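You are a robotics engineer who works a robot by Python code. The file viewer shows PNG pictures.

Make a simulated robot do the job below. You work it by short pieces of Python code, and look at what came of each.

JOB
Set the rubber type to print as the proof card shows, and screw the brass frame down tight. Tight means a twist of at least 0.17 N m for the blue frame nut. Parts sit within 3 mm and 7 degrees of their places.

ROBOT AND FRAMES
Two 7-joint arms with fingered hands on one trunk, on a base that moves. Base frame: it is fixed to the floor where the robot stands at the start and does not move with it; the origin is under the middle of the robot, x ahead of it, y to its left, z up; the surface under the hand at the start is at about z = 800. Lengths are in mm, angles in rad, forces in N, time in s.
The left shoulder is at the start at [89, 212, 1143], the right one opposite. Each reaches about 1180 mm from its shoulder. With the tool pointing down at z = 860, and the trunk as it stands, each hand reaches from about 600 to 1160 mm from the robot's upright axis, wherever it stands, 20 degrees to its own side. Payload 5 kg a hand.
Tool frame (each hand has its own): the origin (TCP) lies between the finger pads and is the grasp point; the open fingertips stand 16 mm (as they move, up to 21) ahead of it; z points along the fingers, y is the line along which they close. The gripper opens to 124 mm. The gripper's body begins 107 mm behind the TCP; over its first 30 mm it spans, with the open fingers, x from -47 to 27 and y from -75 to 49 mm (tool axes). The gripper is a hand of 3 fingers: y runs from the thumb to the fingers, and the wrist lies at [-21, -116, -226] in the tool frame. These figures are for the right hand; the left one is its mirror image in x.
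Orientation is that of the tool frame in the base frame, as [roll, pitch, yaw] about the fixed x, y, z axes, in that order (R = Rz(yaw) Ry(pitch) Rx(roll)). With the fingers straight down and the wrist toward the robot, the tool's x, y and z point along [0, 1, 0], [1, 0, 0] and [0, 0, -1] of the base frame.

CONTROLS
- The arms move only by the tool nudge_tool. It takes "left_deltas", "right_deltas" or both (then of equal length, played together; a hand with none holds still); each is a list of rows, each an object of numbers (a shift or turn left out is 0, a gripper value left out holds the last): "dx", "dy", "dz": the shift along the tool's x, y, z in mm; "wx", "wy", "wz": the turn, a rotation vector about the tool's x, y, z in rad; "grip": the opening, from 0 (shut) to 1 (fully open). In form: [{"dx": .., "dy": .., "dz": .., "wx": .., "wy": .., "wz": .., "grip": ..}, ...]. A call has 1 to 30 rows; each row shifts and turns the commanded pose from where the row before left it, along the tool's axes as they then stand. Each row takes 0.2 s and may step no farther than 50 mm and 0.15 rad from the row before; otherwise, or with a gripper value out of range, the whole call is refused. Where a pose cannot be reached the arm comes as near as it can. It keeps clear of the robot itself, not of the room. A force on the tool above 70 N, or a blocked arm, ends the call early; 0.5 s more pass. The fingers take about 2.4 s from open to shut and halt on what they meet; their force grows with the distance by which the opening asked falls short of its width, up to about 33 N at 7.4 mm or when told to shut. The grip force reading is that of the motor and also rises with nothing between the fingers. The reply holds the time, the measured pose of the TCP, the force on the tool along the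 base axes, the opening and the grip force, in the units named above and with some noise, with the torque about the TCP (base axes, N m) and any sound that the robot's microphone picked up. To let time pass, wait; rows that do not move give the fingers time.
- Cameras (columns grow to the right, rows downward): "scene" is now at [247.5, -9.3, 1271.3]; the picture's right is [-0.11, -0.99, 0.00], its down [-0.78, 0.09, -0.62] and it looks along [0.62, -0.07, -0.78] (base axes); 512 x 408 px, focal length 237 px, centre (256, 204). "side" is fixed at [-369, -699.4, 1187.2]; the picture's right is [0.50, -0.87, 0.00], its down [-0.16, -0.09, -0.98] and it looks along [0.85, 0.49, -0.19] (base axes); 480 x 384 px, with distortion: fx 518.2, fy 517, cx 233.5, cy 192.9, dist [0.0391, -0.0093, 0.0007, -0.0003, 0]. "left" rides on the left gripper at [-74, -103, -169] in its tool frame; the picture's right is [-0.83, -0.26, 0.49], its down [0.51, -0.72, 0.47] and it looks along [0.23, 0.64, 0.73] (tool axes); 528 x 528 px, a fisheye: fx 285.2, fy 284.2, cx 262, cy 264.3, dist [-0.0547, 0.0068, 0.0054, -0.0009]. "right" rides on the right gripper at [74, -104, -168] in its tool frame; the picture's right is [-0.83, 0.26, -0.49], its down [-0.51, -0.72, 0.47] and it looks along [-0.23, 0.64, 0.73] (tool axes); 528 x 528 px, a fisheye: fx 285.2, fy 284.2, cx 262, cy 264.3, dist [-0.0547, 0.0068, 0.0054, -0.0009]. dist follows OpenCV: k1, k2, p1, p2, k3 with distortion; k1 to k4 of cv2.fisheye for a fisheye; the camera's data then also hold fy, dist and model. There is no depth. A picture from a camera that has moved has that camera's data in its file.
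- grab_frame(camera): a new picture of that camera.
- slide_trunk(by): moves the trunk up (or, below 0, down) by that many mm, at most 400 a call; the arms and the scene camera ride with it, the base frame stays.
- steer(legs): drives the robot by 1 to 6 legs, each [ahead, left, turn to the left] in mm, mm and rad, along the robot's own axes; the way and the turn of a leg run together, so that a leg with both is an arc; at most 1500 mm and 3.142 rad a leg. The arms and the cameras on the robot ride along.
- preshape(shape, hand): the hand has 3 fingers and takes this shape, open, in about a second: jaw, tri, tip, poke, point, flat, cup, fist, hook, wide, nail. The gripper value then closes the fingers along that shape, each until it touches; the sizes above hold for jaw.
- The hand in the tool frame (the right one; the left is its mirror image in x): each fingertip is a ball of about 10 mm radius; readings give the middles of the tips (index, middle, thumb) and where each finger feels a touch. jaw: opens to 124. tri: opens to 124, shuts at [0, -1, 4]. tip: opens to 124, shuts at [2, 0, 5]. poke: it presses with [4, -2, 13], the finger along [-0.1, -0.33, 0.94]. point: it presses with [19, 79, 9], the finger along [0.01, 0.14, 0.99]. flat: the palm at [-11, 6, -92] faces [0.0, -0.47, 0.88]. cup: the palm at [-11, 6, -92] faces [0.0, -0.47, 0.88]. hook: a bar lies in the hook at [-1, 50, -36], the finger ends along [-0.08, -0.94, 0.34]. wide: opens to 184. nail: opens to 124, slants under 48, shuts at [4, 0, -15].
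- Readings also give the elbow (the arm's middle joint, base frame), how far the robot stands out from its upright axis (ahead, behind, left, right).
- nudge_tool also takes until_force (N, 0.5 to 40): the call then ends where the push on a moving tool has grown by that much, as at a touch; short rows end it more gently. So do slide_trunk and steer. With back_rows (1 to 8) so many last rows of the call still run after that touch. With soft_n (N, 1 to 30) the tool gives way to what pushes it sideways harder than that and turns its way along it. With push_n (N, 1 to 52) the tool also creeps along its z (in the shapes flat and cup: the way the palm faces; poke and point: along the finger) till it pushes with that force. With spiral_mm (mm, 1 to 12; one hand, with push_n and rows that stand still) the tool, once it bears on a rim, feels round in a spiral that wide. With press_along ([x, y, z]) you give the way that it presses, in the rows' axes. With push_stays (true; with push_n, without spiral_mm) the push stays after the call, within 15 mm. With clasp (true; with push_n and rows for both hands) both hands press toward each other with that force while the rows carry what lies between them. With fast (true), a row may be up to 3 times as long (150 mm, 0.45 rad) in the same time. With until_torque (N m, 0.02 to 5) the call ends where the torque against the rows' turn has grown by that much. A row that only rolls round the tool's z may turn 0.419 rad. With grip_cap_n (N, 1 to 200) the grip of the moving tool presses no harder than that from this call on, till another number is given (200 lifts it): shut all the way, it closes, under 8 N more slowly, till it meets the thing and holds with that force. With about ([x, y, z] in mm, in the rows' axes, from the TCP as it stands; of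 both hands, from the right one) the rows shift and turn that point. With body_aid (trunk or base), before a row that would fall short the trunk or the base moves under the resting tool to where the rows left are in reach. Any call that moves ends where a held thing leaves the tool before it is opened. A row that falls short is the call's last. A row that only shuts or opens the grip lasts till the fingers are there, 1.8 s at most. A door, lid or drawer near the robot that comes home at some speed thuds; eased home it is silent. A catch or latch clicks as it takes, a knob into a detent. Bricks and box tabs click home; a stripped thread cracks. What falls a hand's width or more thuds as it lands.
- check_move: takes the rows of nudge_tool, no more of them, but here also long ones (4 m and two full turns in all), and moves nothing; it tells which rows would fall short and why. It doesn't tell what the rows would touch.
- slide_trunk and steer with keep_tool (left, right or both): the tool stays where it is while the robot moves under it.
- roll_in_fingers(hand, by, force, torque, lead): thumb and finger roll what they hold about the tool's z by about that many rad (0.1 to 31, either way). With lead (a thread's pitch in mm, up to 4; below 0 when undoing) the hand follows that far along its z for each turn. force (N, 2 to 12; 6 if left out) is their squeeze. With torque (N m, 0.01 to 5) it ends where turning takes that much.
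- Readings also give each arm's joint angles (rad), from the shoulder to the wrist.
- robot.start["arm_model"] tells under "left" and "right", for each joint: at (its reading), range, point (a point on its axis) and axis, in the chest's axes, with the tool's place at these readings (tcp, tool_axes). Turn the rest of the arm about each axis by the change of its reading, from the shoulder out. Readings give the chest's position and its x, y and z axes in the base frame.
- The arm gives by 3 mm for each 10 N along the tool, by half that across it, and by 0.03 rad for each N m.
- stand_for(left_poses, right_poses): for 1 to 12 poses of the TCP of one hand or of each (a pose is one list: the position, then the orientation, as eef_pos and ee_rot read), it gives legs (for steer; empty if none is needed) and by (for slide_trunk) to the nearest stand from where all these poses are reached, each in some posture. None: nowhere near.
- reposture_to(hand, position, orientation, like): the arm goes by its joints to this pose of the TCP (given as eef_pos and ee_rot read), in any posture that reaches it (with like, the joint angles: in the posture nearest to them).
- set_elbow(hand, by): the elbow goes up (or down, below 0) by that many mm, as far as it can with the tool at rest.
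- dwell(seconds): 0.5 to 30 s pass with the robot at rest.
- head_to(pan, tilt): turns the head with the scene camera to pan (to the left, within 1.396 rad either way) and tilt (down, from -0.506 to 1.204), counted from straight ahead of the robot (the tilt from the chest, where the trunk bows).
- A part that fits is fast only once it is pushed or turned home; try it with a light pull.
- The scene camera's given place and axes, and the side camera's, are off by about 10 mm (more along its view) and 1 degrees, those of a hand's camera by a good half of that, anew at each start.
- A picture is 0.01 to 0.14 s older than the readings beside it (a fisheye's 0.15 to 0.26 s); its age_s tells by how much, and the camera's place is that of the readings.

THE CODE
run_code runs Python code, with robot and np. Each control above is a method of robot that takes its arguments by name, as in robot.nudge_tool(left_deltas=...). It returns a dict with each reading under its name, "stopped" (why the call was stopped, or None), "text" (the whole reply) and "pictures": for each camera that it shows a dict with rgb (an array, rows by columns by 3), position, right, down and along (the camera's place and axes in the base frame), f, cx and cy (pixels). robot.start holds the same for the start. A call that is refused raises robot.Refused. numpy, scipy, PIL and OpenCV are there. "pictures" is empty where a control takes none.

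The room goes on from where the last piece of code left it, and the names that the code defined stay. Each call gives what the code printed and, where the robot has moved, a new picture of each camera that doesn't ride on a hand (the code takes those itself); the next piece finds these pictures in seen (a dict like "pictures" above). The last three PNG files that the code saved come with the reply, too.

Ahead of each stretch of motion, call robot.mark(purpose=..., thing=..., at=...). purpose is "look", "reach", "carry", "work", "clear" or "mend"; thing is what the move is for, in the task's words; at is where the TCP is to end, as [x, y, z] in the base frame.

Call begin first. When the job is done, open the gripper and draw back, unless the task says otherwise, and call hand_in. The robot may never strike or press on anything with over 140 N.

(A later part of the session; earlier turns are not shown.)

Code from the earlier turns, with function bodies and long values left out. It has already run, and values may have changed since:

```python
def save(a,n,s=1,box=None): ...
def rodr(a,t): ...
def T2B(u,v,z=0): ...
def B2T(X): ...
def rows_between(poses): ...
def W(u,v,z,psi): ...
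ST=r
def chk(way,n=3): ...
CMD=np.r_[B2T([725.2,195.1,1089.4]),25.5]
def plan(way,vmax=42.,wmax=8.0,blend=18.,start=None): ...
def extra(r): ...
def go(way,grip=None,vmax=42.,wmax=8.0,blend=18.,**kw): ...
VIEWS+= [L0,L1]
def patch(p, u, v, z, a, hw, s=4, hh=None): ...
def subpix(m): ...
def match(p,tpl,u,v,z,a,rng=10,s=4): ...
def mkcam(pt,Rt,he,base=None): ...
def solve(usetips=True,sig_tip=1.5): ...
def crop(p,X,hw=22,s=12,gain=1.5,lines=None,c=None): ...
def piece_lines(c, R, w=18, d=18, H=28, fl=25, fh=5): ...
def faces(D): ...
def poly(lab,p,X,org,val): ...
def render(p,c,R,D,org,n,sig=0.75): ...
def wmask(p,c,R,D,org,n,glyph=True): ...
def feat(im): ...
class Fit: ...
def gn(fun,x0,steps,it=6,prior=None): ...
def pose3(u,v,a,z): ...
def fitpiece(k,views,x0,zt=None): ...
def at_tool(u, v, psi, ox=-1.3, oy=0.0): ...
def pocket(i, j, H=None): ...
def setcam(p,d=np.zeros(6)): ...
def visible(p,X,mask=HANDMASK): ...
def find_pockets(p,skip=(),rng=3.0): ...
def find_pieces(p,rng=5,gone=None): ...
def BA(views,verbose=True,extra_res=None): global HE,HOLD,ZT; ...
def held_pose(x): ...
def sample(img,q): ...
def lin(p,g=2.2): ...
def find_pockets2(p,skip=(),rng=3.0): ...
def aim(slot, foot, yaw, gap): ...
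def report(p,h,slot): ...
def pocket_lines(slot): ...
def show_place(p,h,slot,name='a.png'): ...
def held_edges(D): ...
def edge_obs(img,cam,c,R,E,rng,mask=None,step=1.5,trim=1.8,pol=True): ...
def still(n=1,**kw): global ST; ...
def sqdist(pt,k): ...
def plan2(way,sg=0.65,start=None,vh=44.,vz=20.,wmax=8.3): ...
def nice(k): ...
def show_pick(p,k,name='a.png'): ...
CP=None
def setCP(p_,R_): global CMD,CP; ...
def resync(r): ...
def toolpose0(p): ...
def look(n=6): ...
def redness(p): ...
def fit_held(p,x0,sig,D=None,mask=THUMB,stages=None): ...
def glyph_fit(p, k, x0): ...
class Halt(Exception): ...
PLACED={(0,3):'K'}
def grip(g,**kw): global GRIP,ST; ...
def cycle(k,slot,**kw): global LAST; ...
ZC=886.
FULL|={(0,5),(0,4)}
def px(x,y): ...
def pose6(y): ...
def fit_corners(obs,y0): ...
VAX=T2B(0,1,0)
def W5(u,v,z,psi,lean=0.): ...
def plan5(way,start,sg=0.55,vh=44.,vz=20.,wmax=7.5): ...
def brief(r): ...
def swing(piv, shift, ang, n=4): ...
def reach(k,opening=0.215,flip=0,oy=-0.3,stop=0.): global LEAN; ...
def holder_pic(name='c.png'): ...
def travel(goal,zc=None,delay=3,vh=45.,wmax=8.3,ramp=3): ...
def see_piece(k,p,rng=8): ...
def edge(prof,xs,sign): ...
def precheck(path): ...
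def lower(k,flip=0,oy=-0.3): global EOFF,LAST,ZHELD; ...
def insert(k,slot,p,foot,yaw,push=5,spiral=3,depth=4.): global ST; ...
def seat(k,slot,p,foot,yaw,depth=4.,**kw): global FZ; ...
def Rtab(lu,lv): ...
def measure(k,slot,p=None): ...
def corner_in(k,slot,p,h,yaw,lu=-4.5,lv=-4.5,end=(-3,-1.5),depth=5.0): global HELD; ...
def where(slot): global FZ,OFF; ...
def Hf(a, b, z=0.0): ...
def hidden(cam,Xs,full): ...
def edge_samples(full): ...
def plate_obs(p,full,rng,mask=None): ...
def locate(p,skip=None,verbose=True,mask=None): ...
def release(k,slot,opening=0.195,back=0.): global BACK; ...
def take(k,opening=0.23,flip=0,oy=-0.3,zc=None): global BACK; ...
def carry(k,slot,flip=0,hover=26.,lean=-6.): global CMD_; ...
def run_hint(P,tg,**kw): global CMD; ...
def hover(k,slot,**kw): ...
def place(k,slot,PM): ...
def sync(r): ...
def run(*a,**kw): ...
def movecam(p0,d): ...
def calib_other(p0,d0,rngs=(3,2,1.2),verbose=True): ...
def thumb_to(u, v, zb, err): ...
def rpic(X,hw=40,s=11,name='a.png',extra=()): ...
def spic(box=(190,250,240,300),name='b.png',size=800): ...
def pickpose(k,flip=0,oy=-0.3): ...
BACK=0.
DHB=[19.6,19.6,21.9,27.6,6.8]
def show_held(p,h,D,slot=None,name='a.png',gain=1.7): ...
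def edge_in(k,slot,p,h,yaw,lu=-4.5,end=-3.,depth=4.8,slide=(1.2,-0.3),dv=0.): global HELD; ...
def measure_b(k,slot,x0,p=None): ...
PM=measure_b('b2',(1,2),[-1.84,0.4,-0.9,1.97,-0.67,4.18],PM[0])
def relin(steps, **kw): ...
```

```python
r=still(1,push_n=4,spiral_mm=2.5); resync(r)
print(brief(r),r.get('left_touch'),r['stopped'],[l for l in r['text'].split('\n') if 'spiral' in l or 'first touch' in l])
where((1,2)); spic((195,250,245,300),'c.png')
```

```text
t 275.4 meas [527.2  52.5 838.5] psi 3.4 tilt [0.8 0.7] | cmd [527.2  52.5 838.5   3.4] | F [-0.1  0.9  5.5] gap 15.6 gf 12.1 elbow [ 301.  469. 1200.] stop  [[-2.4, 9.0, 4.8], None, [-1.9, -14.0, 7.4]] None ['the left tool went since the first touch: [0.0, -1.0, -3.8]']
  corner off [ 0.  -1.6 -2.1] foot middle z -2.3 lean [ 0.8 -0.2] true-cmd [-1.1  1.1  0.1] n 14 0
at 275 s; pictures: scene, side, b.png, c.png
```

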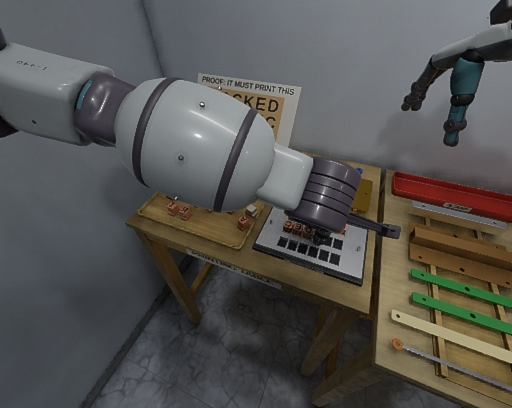

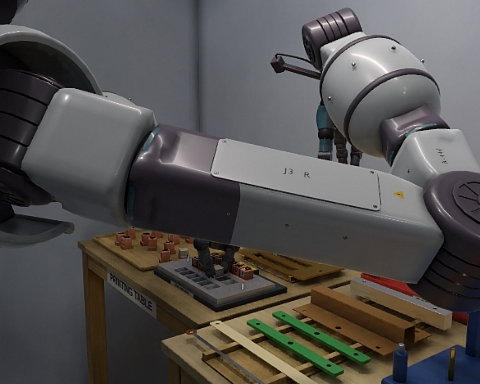

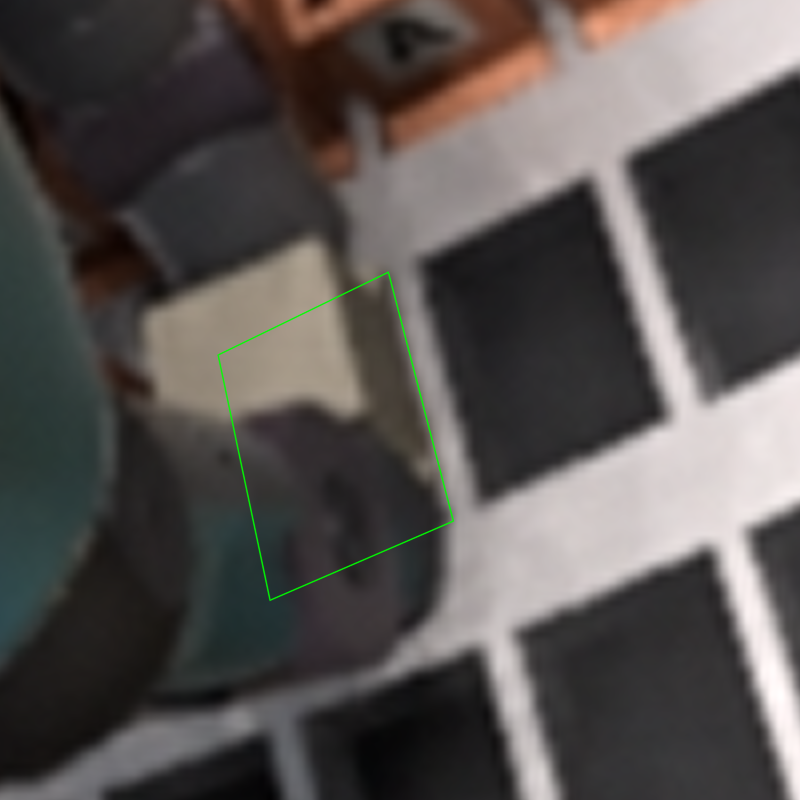

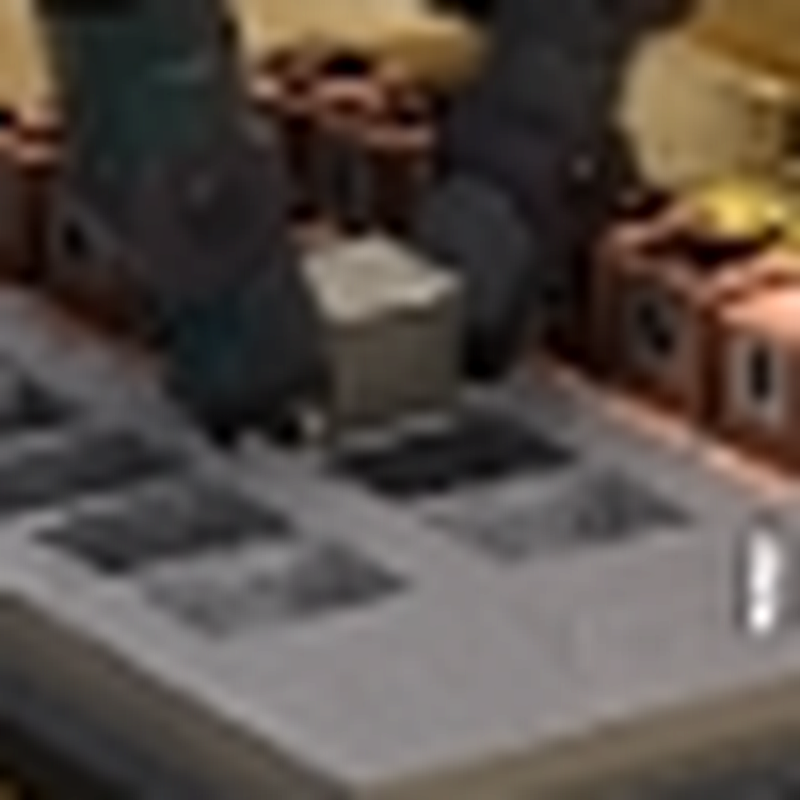

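```python
FULL.add((1,2)); PLACED[(1,2)]='b2'
robot.mark(purpose='clear',thing=nice('b2'),at=list(T2B(CMD[0],CMD[1],ZC)))
P0,R0=CP
r=run([CP,(P0+T2B(-0.5,1.4,1.6),R0)],tail=[dict(grip=0.185)])
def after(k,slot,r):
    global BACK
    p=locate(look(4),verbose=False); H=20 if k[0]!='b' else 14
    c=T2B(*pocket(*slot))+[0,0,H]
    save(crop(p,None,60,7,1.6,piece_lines(c,Rtab(0,0),19.5,19.5)[:1],c=(275,322)),'b.png')
    pt,Rt=p['tool']; ft=[B2T(pt+Rt@np.array(f))-B2T(c) for f in r['left_fingertips'][::2]]
    ci=ft[0][0]-17.6; ct=-ft[1][0]-18.8; cb=32-(ft[0][0]+9.3+0.55*max(20-H-ft[0][2],-3))
    BACK=float(np.clip((ci-ct)/2,-1.,1.5))
    print('  tips from the seated top',np.round(ft,1).tolist(),'clearance index %.1f thumb %.1f behind %.1f'%(ci,ct,cb),r.get('left_touch'))
after('b2',(1,2),r); spic((195,250,245,300),'c.png'); rpic(T2B(540,54,830),35,12,'a.png');
```

```text
t 276.9 meas [526.7  53.9 838.2] psi 3.4 tilt [0.8 0.7] | cmd [526.7  53.9 840.1   3.4] | F [-2.5 -0.8  2.1] gap 23.3 gf 0.1 elbow [ 299.  472. 1203.] stop  {'left_touch': [[-3.4, 34.3, -4.6], None, None]}
  tips from the seated top [[17.8, -0.3, 1.0], [-22.9, 0.0, 0.2]] clearance index 0.2 thumb 4.1 behind 2.1 [[-3.4, 34.3, -4.6], None, None]
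at 277 s; pictures: scene, side, b.png, c.png, a.png
```

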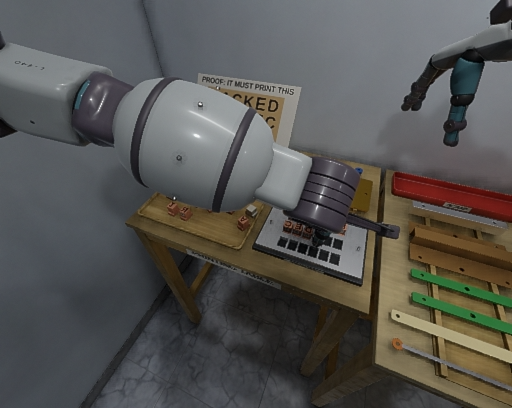

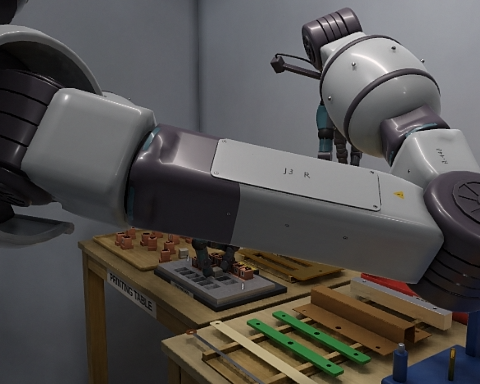

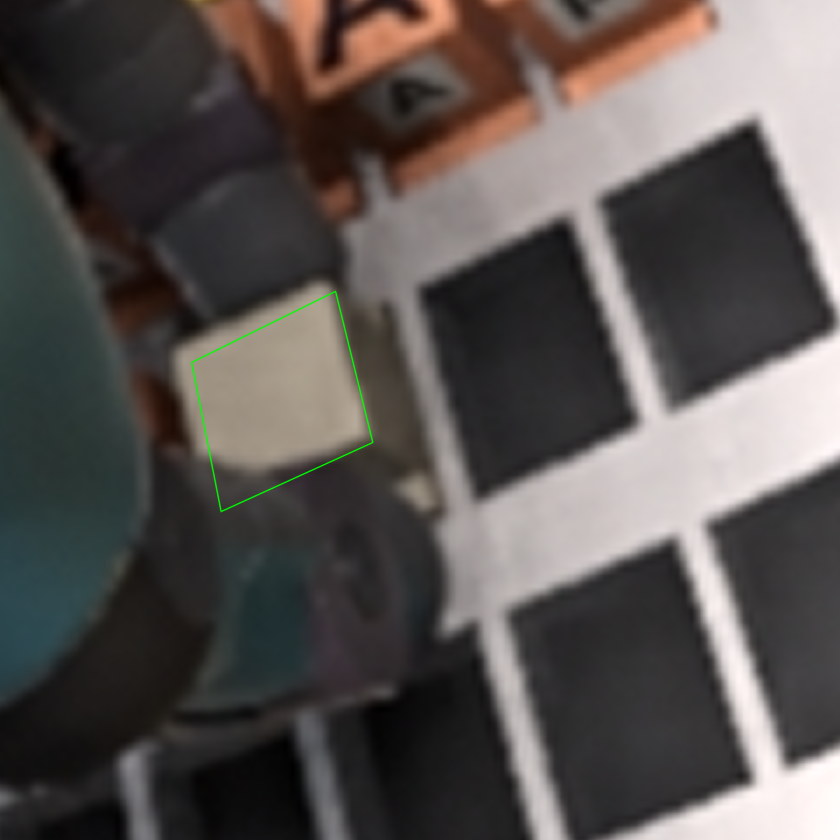

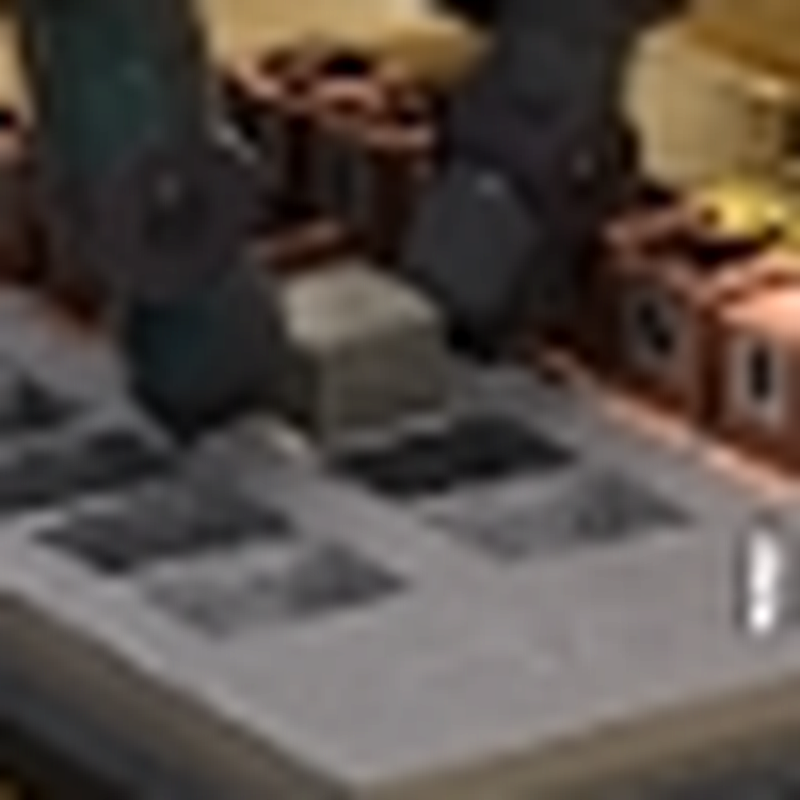

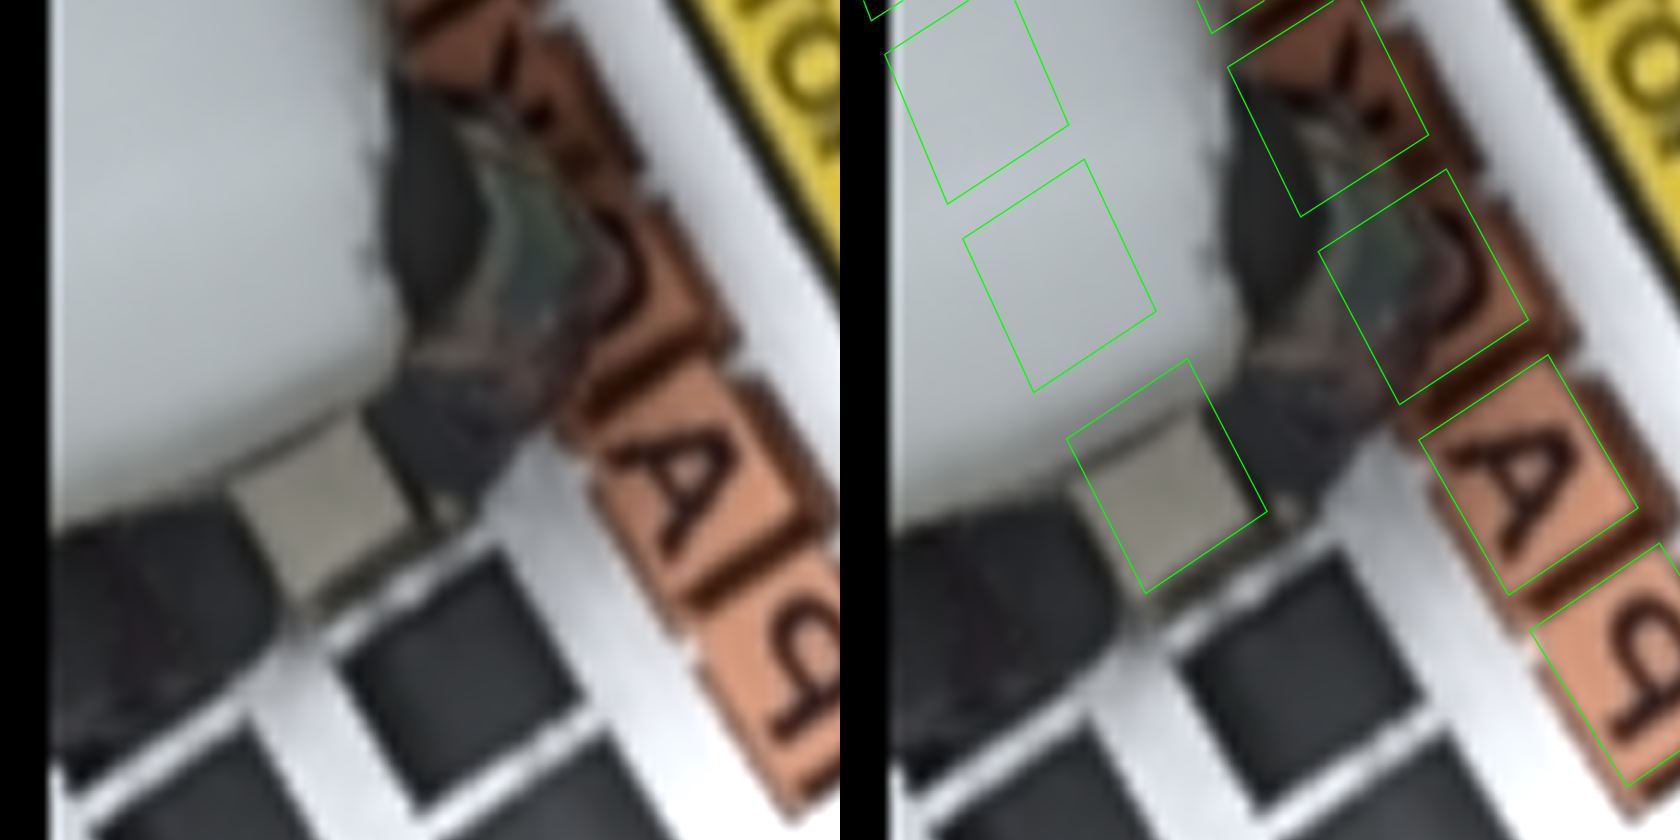

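```python
BACK=1.5
take('1')
holder_pic(); rpic(T2B(545,60,830),45,10,'a.png');
```

```text
t 283.2 meas [479.2 430.1 855.4] psi -181.2 tilt [ 0.1 -0. ] | cmd [ 480.2  430.8  857.3 -181.2] | F [ 0.  -0.5 -1. ] gap 28.1 gf 0.0 elbow [ 197.  570. 1187.] stop  {}
  joints [2.293, 0.588, -1.915, 1.545, 1.981, -1.892, -2.679] margin 0.12
  camera ok true-cmd [-0.1 -2.3 -0.2]
t 285.7 meas [481.  432.3 832.3] psi -181.0 tilt [ 0.3 -0. ] | cmd [ 480.3  432.6  832.1 -181.2] | F [ 0.1  0.3 -0.2] gap 16.4 gf 11.7 elbow [ 199.  572. 1178.] stop  {'left_touch': [[-2.5, 10.2, 5.0], None, [-0.8, -10.1, 2.7]]}
  ZHELD -0.0
at 286 s; pictures: scene, side, d.png, c.png, a.png
```

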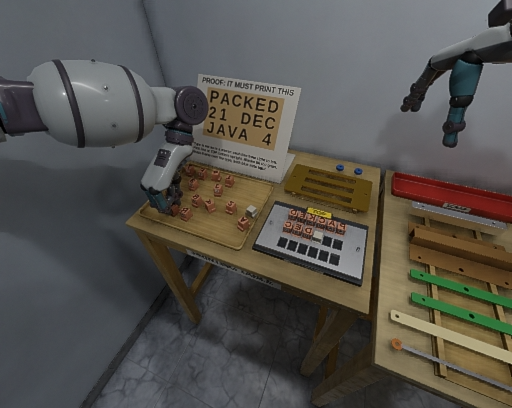

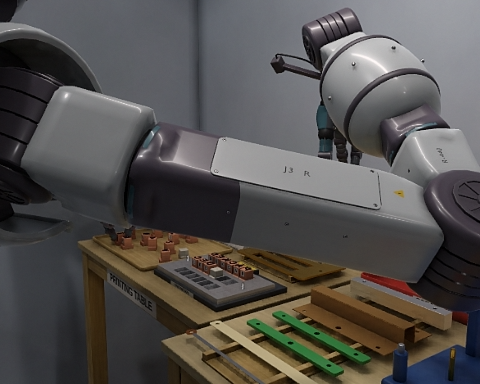

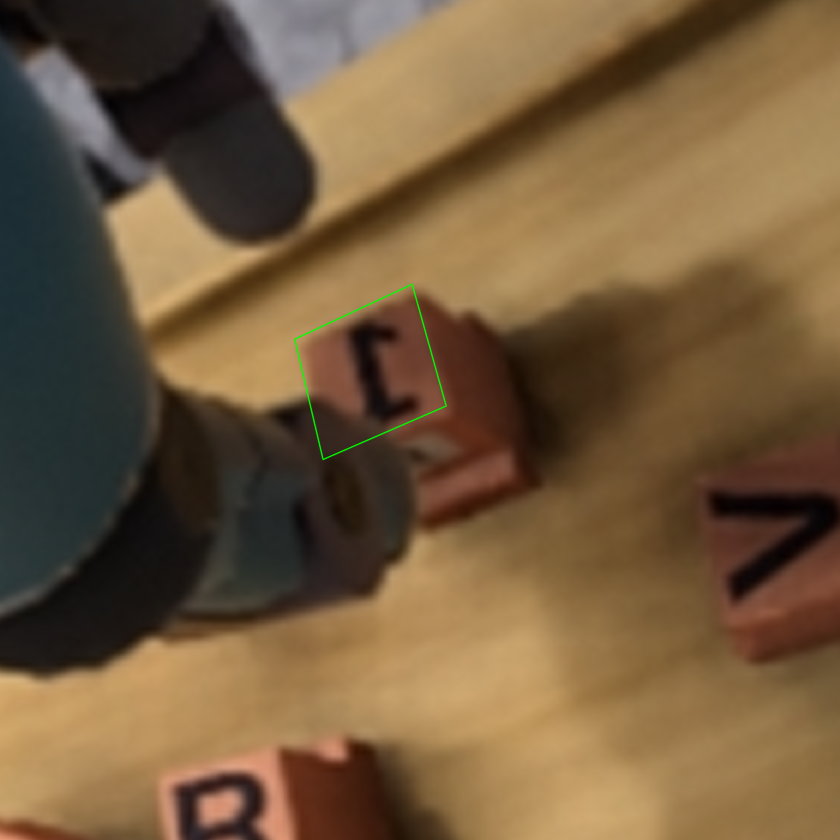

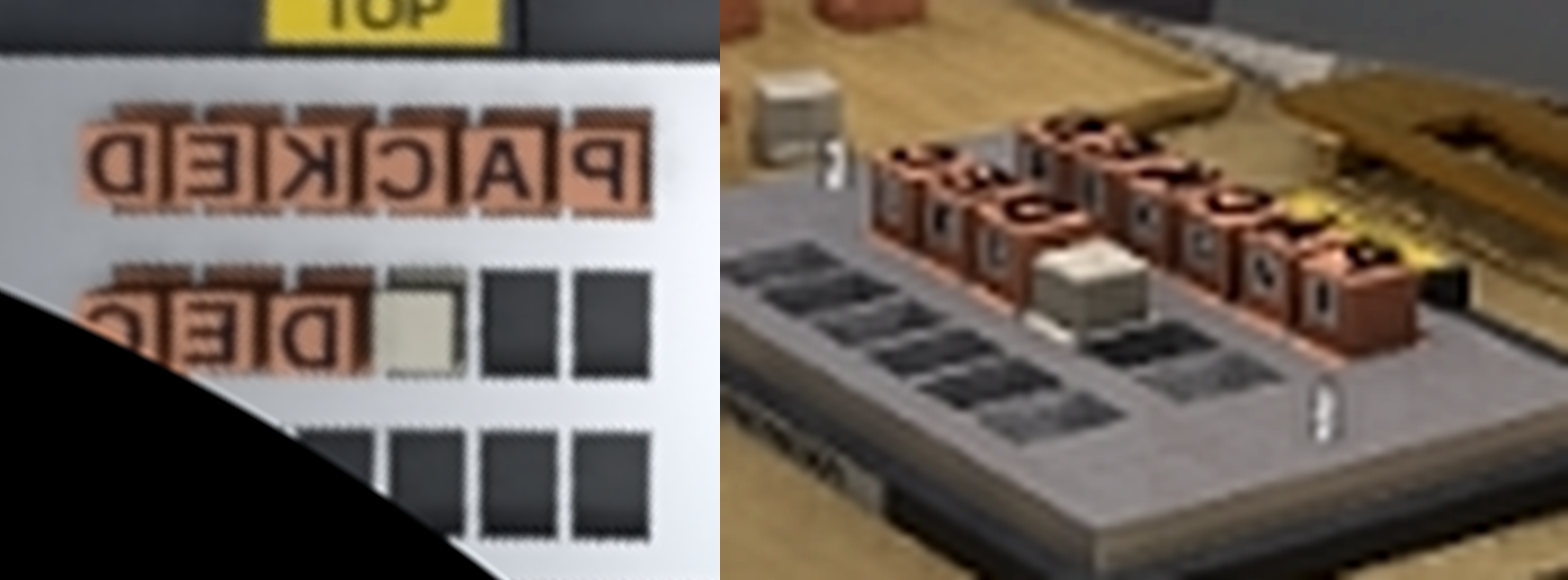

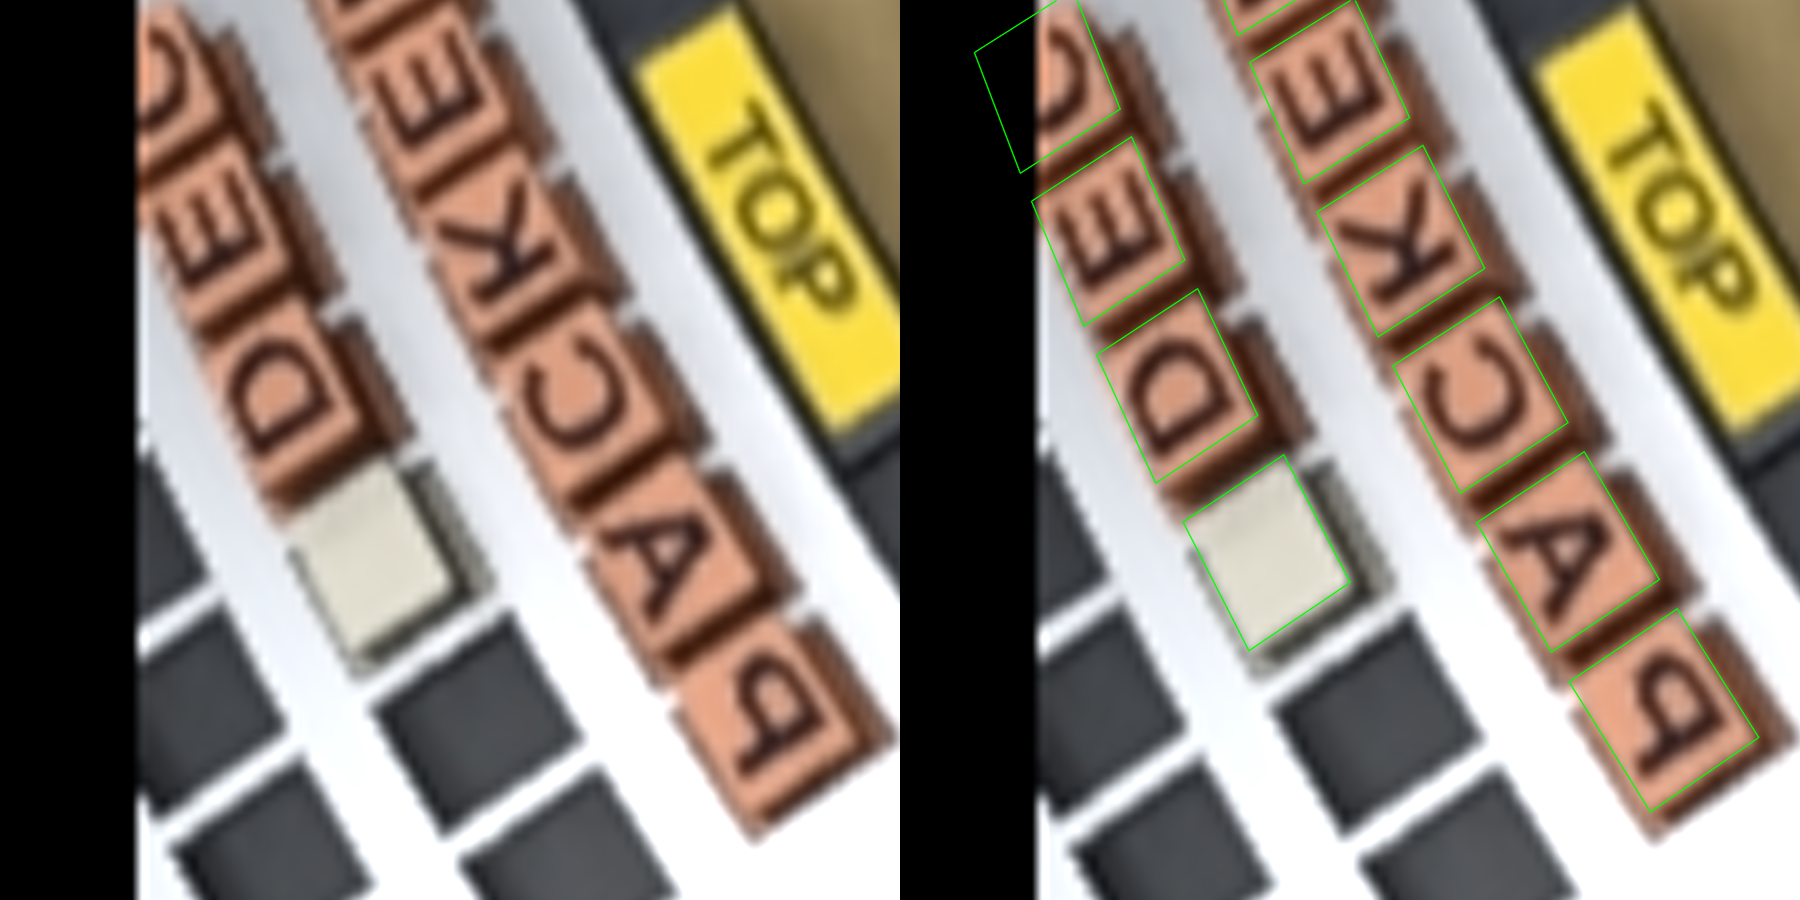

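```python
PM=hover('1',(1,1))
place('1',(1,1),PM)
```

```text
t 292.1 meas [523.3  31.2 870.6] psi 4.0 tilt [ 5.6 -0.3] | cmd [523.7  31.7 873.6   4. ] | F [0.3 0.3 0.2] gap 15.3 gf 11.6 elbow [ 305.  449. 1243.] stop  [[-1.7, 10.5, 5.5], None, [-1.1, -10.0, 4.2]]
located by 183 edge points 0 pieces: true-cmd [-1.33  0.8  -1.    0.13] meas-cmd [-0.3 -0.4 -3. ] q 0.20
held [-3.19 -0.12  0.26  0.74 -1.09  3.58] foot [-3.71 -0.5  27.95] med 0.23 | foot-pocket [-0.91 -1.06 24.83] yaw 0.8 lean [-5.   1.3]
  glyph [-2.7  0.8  2.3] 0.95
t 295.5 meas [527.   31.8 840.8] psi 2.8 tilt [3.5 1.2] | cmd [527.   32.3 840.8   2.6] | F [-1.1 -1.   0.6] gap 16.1 gf 11.9 elbow [ 319.  445. 1232.] stop stopped in row 12 (left hand): the force on the tool changed by as much as  {'left_touch': [[-1.9, 9.7, 5.0], None, [-0.9, -9.9, 3.8]]}
  corner off [-0.   0.6 -9.2] foot middle z -8.4 lean [-3.1 -0.3] true-cmd [-2.8  1.1 -1.6] n 13 0
Traceback (most recent call last):
  File "code97", line 2, in <module>
    place('1',(1,1),PM)
    ~~~~~^^^^^^^^^^^^^^
  File "code72", line 20, in place
    if ST['stopped'] or FZ>-1.8: raise Halt('not in')
                                 ^^^^^^^^^^^^^^^^^^^^
Halt: not in
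at 295 s; pictures: scene, side, a.png, b.png
```

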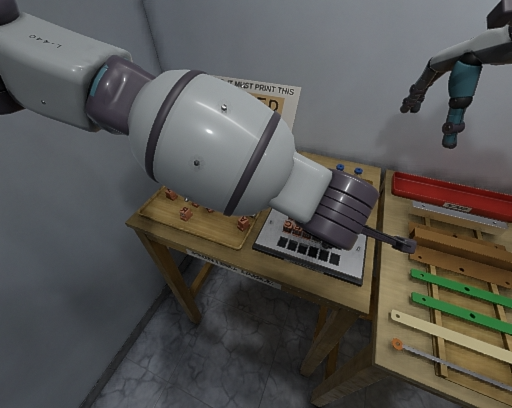

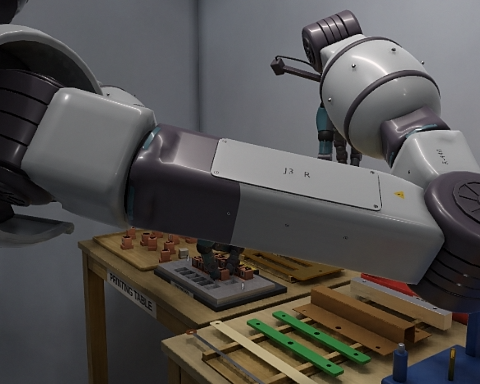

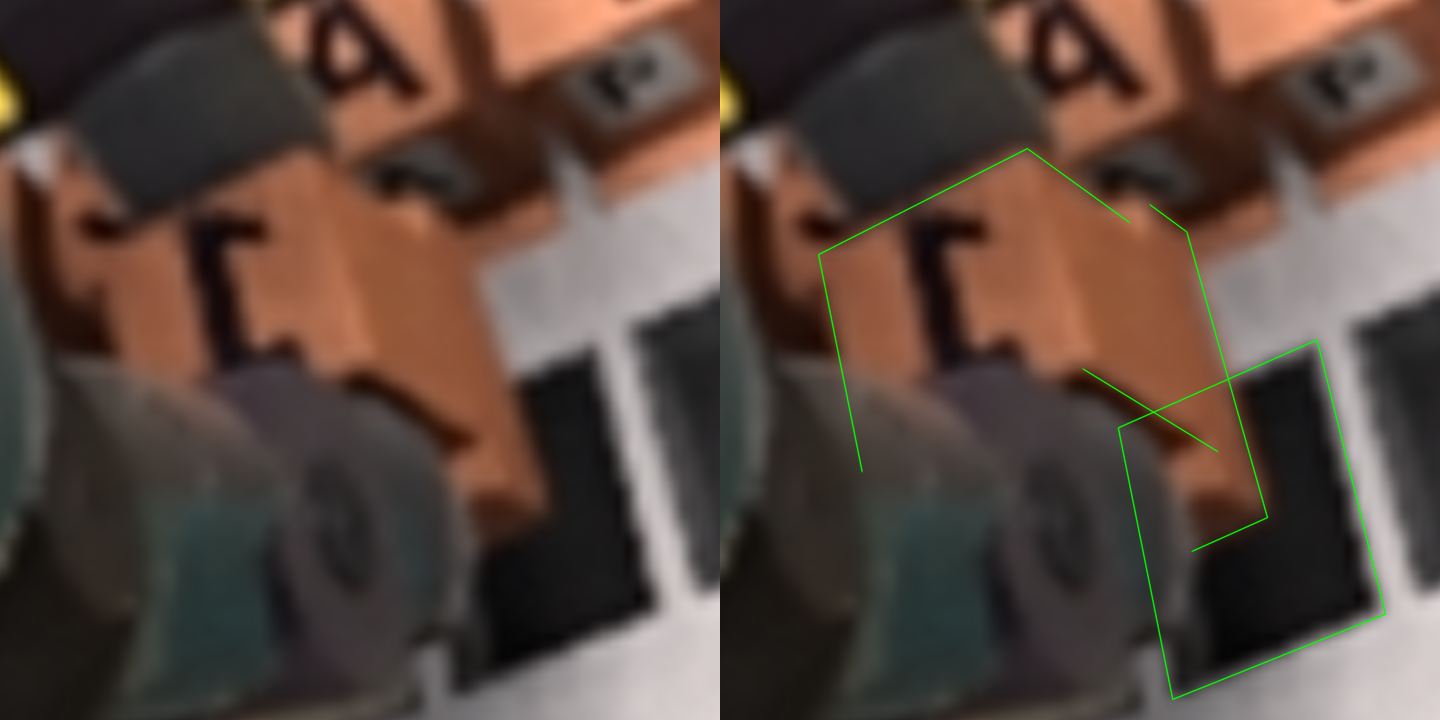

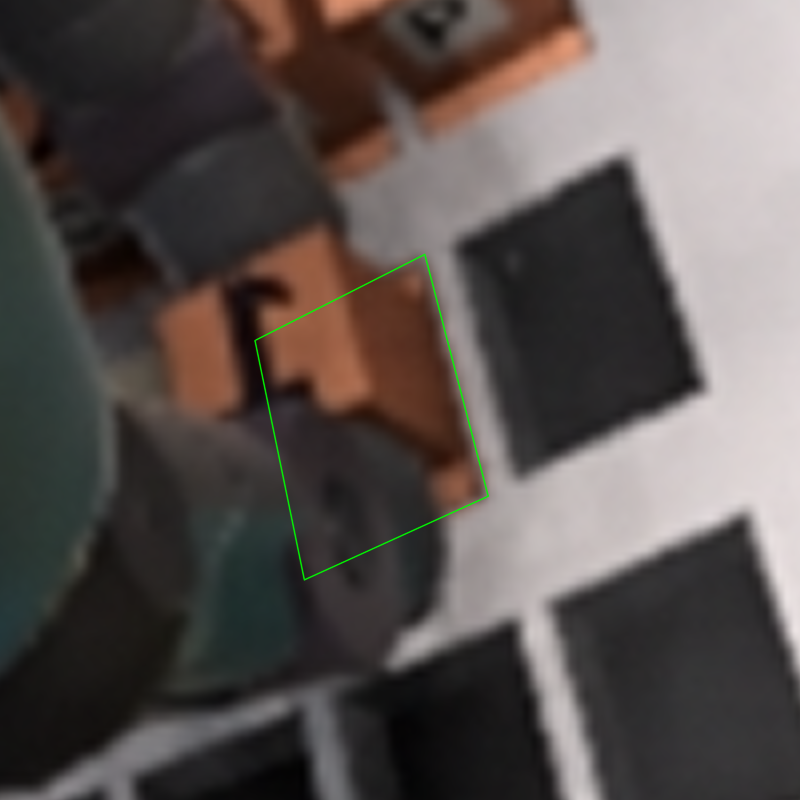

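```python
release('1',(1,1))
rpic(T2B(545,30,830),40,11,'a.png');
```

```text
released gap 23.0 touch None [[-1.7, 21.3, 4.0], [0.6, -22.3, 3.3]] [-0.2, 0.0, 0.6]
  tips from the seated top [[21.1, 3.8, 0.8], [-22.5, 3.9, -1.3]] clearance index 3.5 thumb 3.7 behind 2.0
at 297 s; pictures: scene, side, b.png, a.png
```

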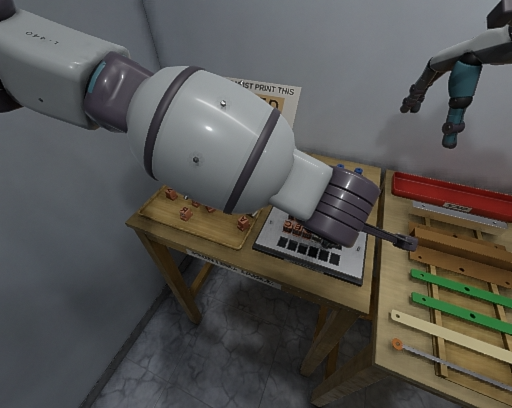

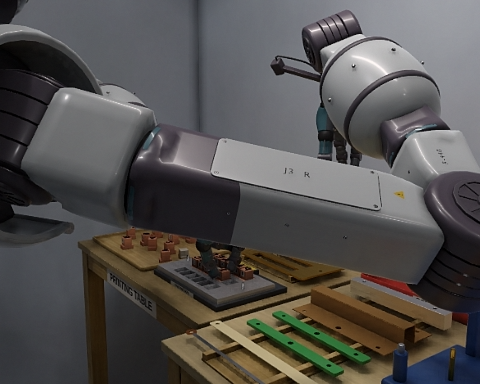

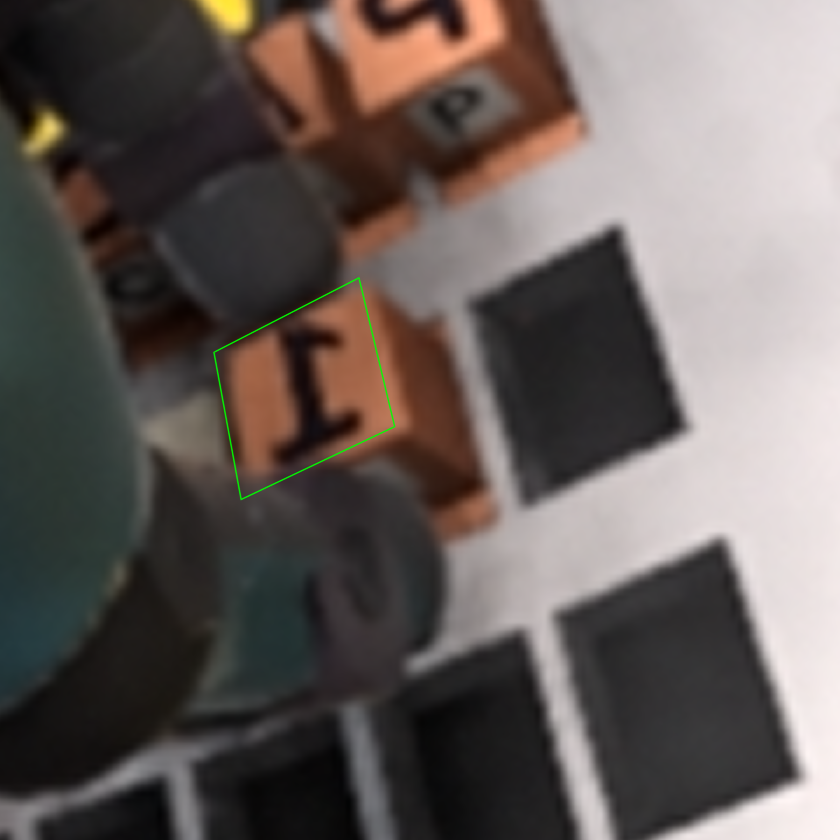

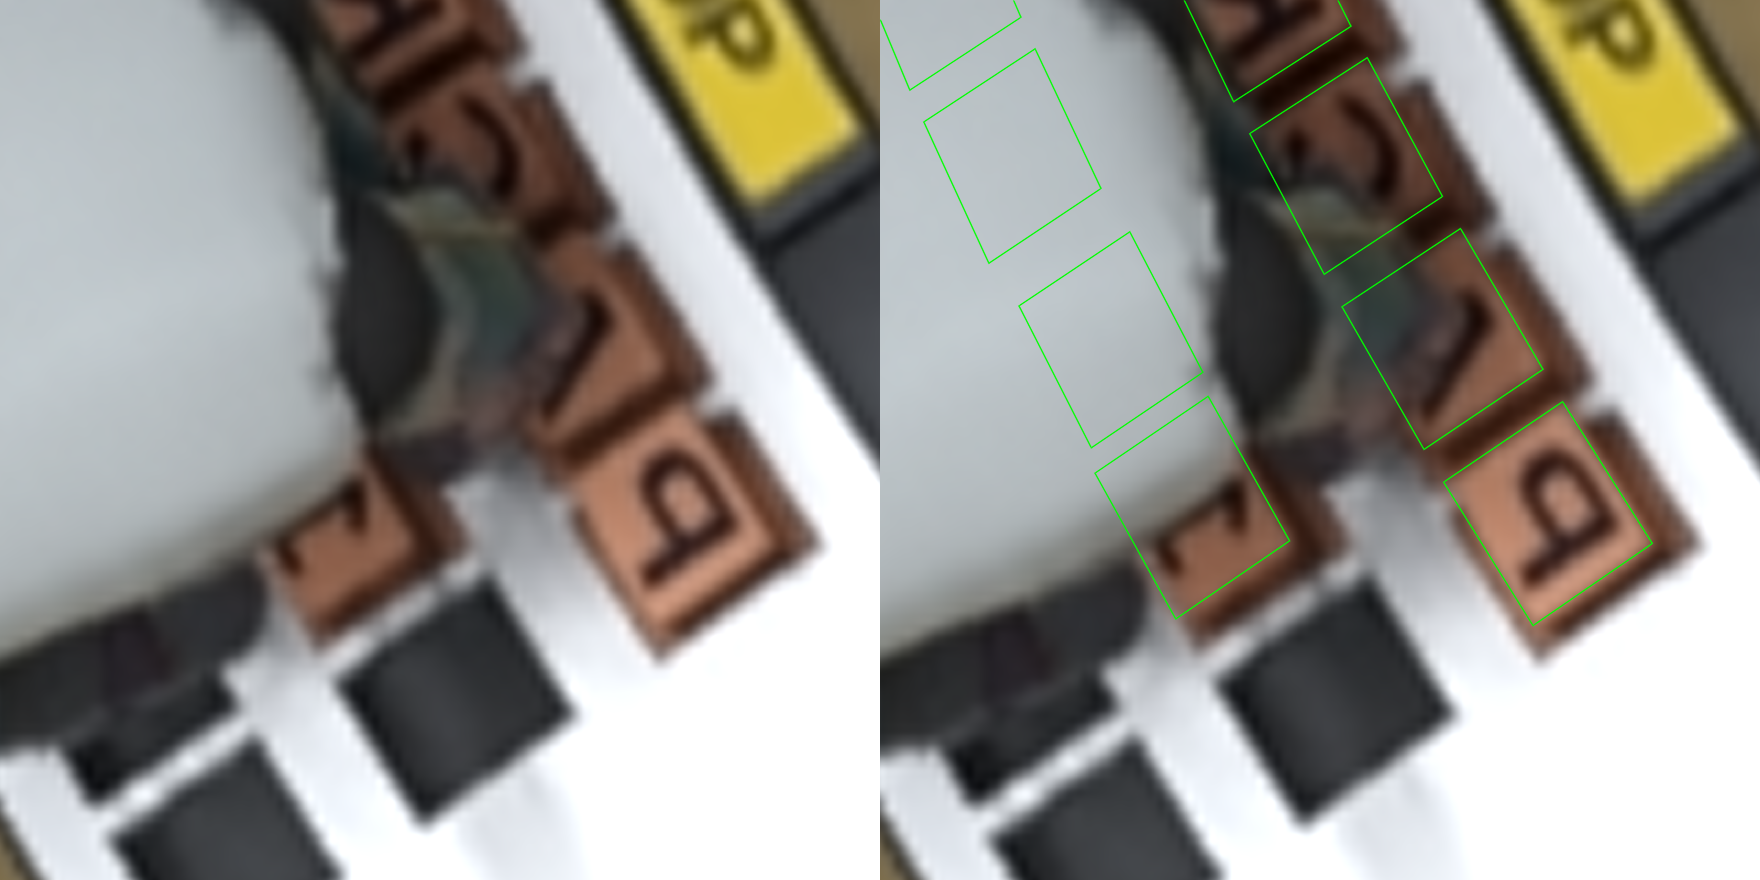

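```python
def place(k,slot,PM,**kw):
    edge_in(k,slot,*PM,**kw)
    if FZ>(-3.5 if ST['stopped'] else -1.8): raise Halt('not in')
    release(k,slot)
take('2'); holder_pic()
```

```text
t 303.1 meas [543.5 289.4 856.9] psi -184.0 tilt [ 0.1 -0.2] | cmd [ 543.9  289.   857.3 -184.1] | F [-0.1 -0.5  0.7] gap 28.2 gf 0.0 elbow [ 290.  491. 1186.] stop  {}
  joints [2.272, 0.332, -1.873, 1.447, 2.065, -1.871, -2.567] margin 0.14
  camera ok true-cmd [-0.5 -1.9  2.7]
t 305.8 meas [543.5 290.7 830. ] psi -184.0 tilt [ 0.1 -0.2] | cmd [ 544.3  290.5  830.4 -184.1] | F [-0.4  0.3  0.3] gap 16.8 gf 11.6 elbow [ 293.  484. 1174.] stop  {'left_touch': [[-1.6, 8.5, 4.0], None, [-1.2, -11.0, 3.1]]}
  ZHELD -2.0
at 306 s; pictures: scene, side, d.png, c.png
```

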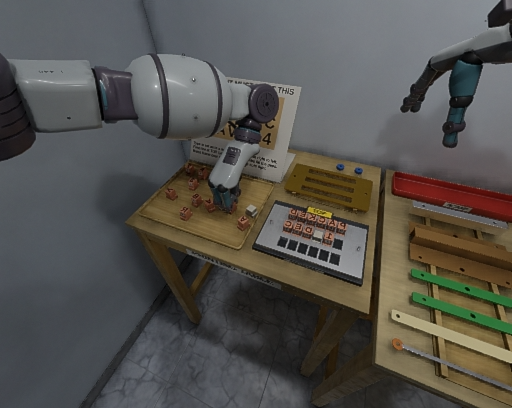

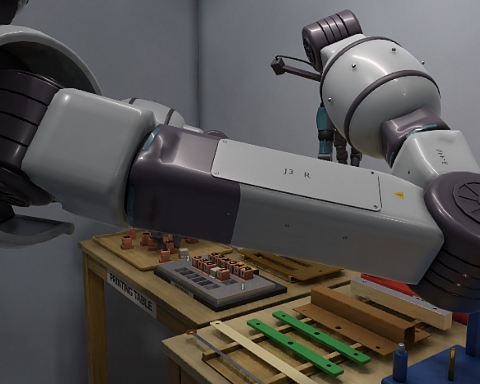

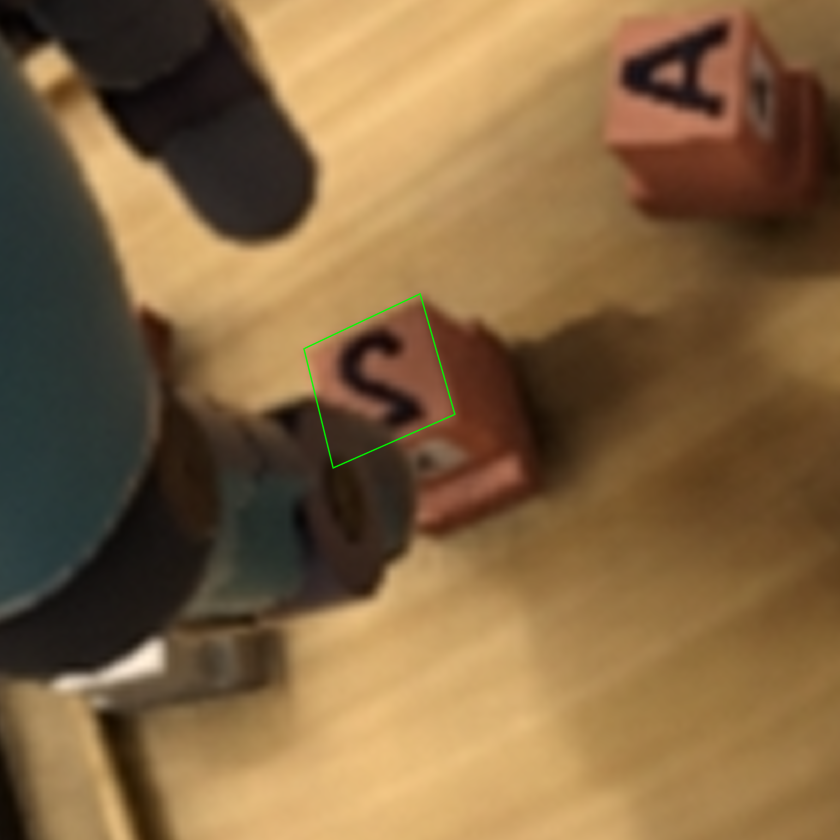

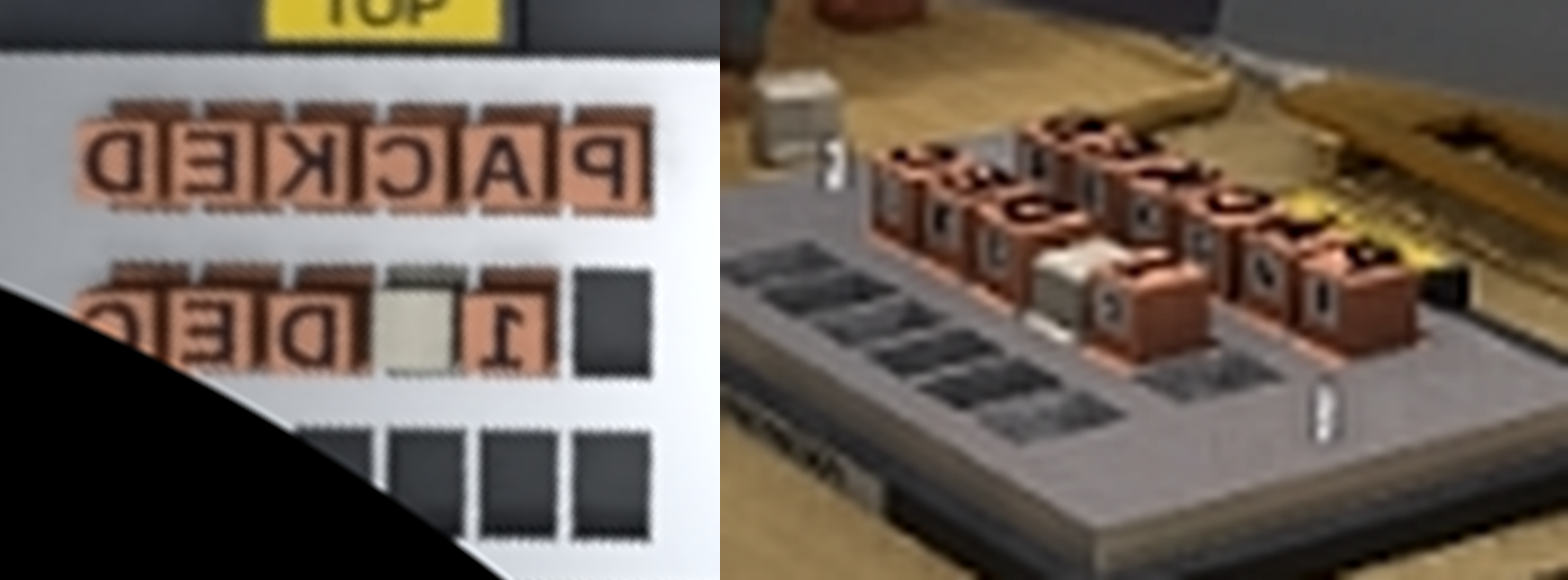

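```python
PM=hover('2',(1,0))
edge_in('2',(1,0),*PM,depth=3.8)
if FZ>(-3 if ST['stopped'] else -1.8): raise Halt('not in')
def release(k,slot,opening=0.19,back=0.,zmin=843.5):
    FULL.add(slot); PLACED[slot]=k
    robot.mark(purpose='clear',thing=nice(k),at=list(T2B(CMD[0],CMD[1],ZC)))
    up=max(min(zmin-VIEWS[-1]['tool'][0][2],-2.8-FZ),0)
    if up>1.3 or back: r=run([CP,(CP[0]+T2B(-back,0,up+0.3*(up>0)),CP[1])],tail=[dict(grip=opening)],quiet=True)
    else: r=grip(opening)
    print('  released gap',r['left_finger_gap'],'up %.1f'%up,r['left_contact_force']); after(k,slot,r)
    if r.get('left_touch') and any(t is not None for t in r['left_touch']): raise Halt('still touching')
release('2',(1,0))
```

```text
t 312.8 meas [521.5   7.9 870. ] psi 4.2 tilt [ 6.  -0.1] | cmd [523.8   7.7 871.7   4.3] | F [-0.   0.1  0.2] gap 15.6 gf 11.9 elbow [ 321.  444. 1193.] stop  [[-2.3, 9.1, 5.4], None, [-2.8, -11.1, 3.2]]
located by 171 edge points 0 pieces: true-cmd [-3.49  1.33 -1.14  0.07] meas-cmd [-2.3  0.2 -1.7] q 0.20
held [-2.72 -0.08 -1.83  1.7  -1.27  4.2 ] foot [-3.31 -0.93 25.85] med 0.26 | foot-pocket [-3.34 -0.14 24.76] yaw 0.4 lean [-4.5  1.5]
  glyph [-2.4  1.1  3.4] 0.92
t 315.5 meas [528.    7.  845.9] psi 3.7 tilt [5.6 1. ] | cmd [527.1   7.5 845.6   3.7] | F [ 0.3 -0.5  0.5] gap 14.1 gf 12.1 elbow [ 327.  437. 1183.] stop stopped in row 11 (left hand): the force on the tool changed by as much as  {'left_touch': [[-1.5, 9.5, 4.4], None, [-0.8, -10.9, 3.7]]}
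  corner off [ 1.6 -0.3 -1.2] foot middle z -0.1 lean [-4.4  0. ] true-cmd [-1.7  0.8 -0.1] n 13 0
Traceback (most recent call last):
  File "code100", line 3, in <module>
    if FZ>(-3 if ST['stopped'] else -1.8): raise Halt('not in')
                                           ^^^^^^^^^^^^^^^^^^^^
Halt: not in
at 316 s; pictures: scene, side, a.png, b.png
```

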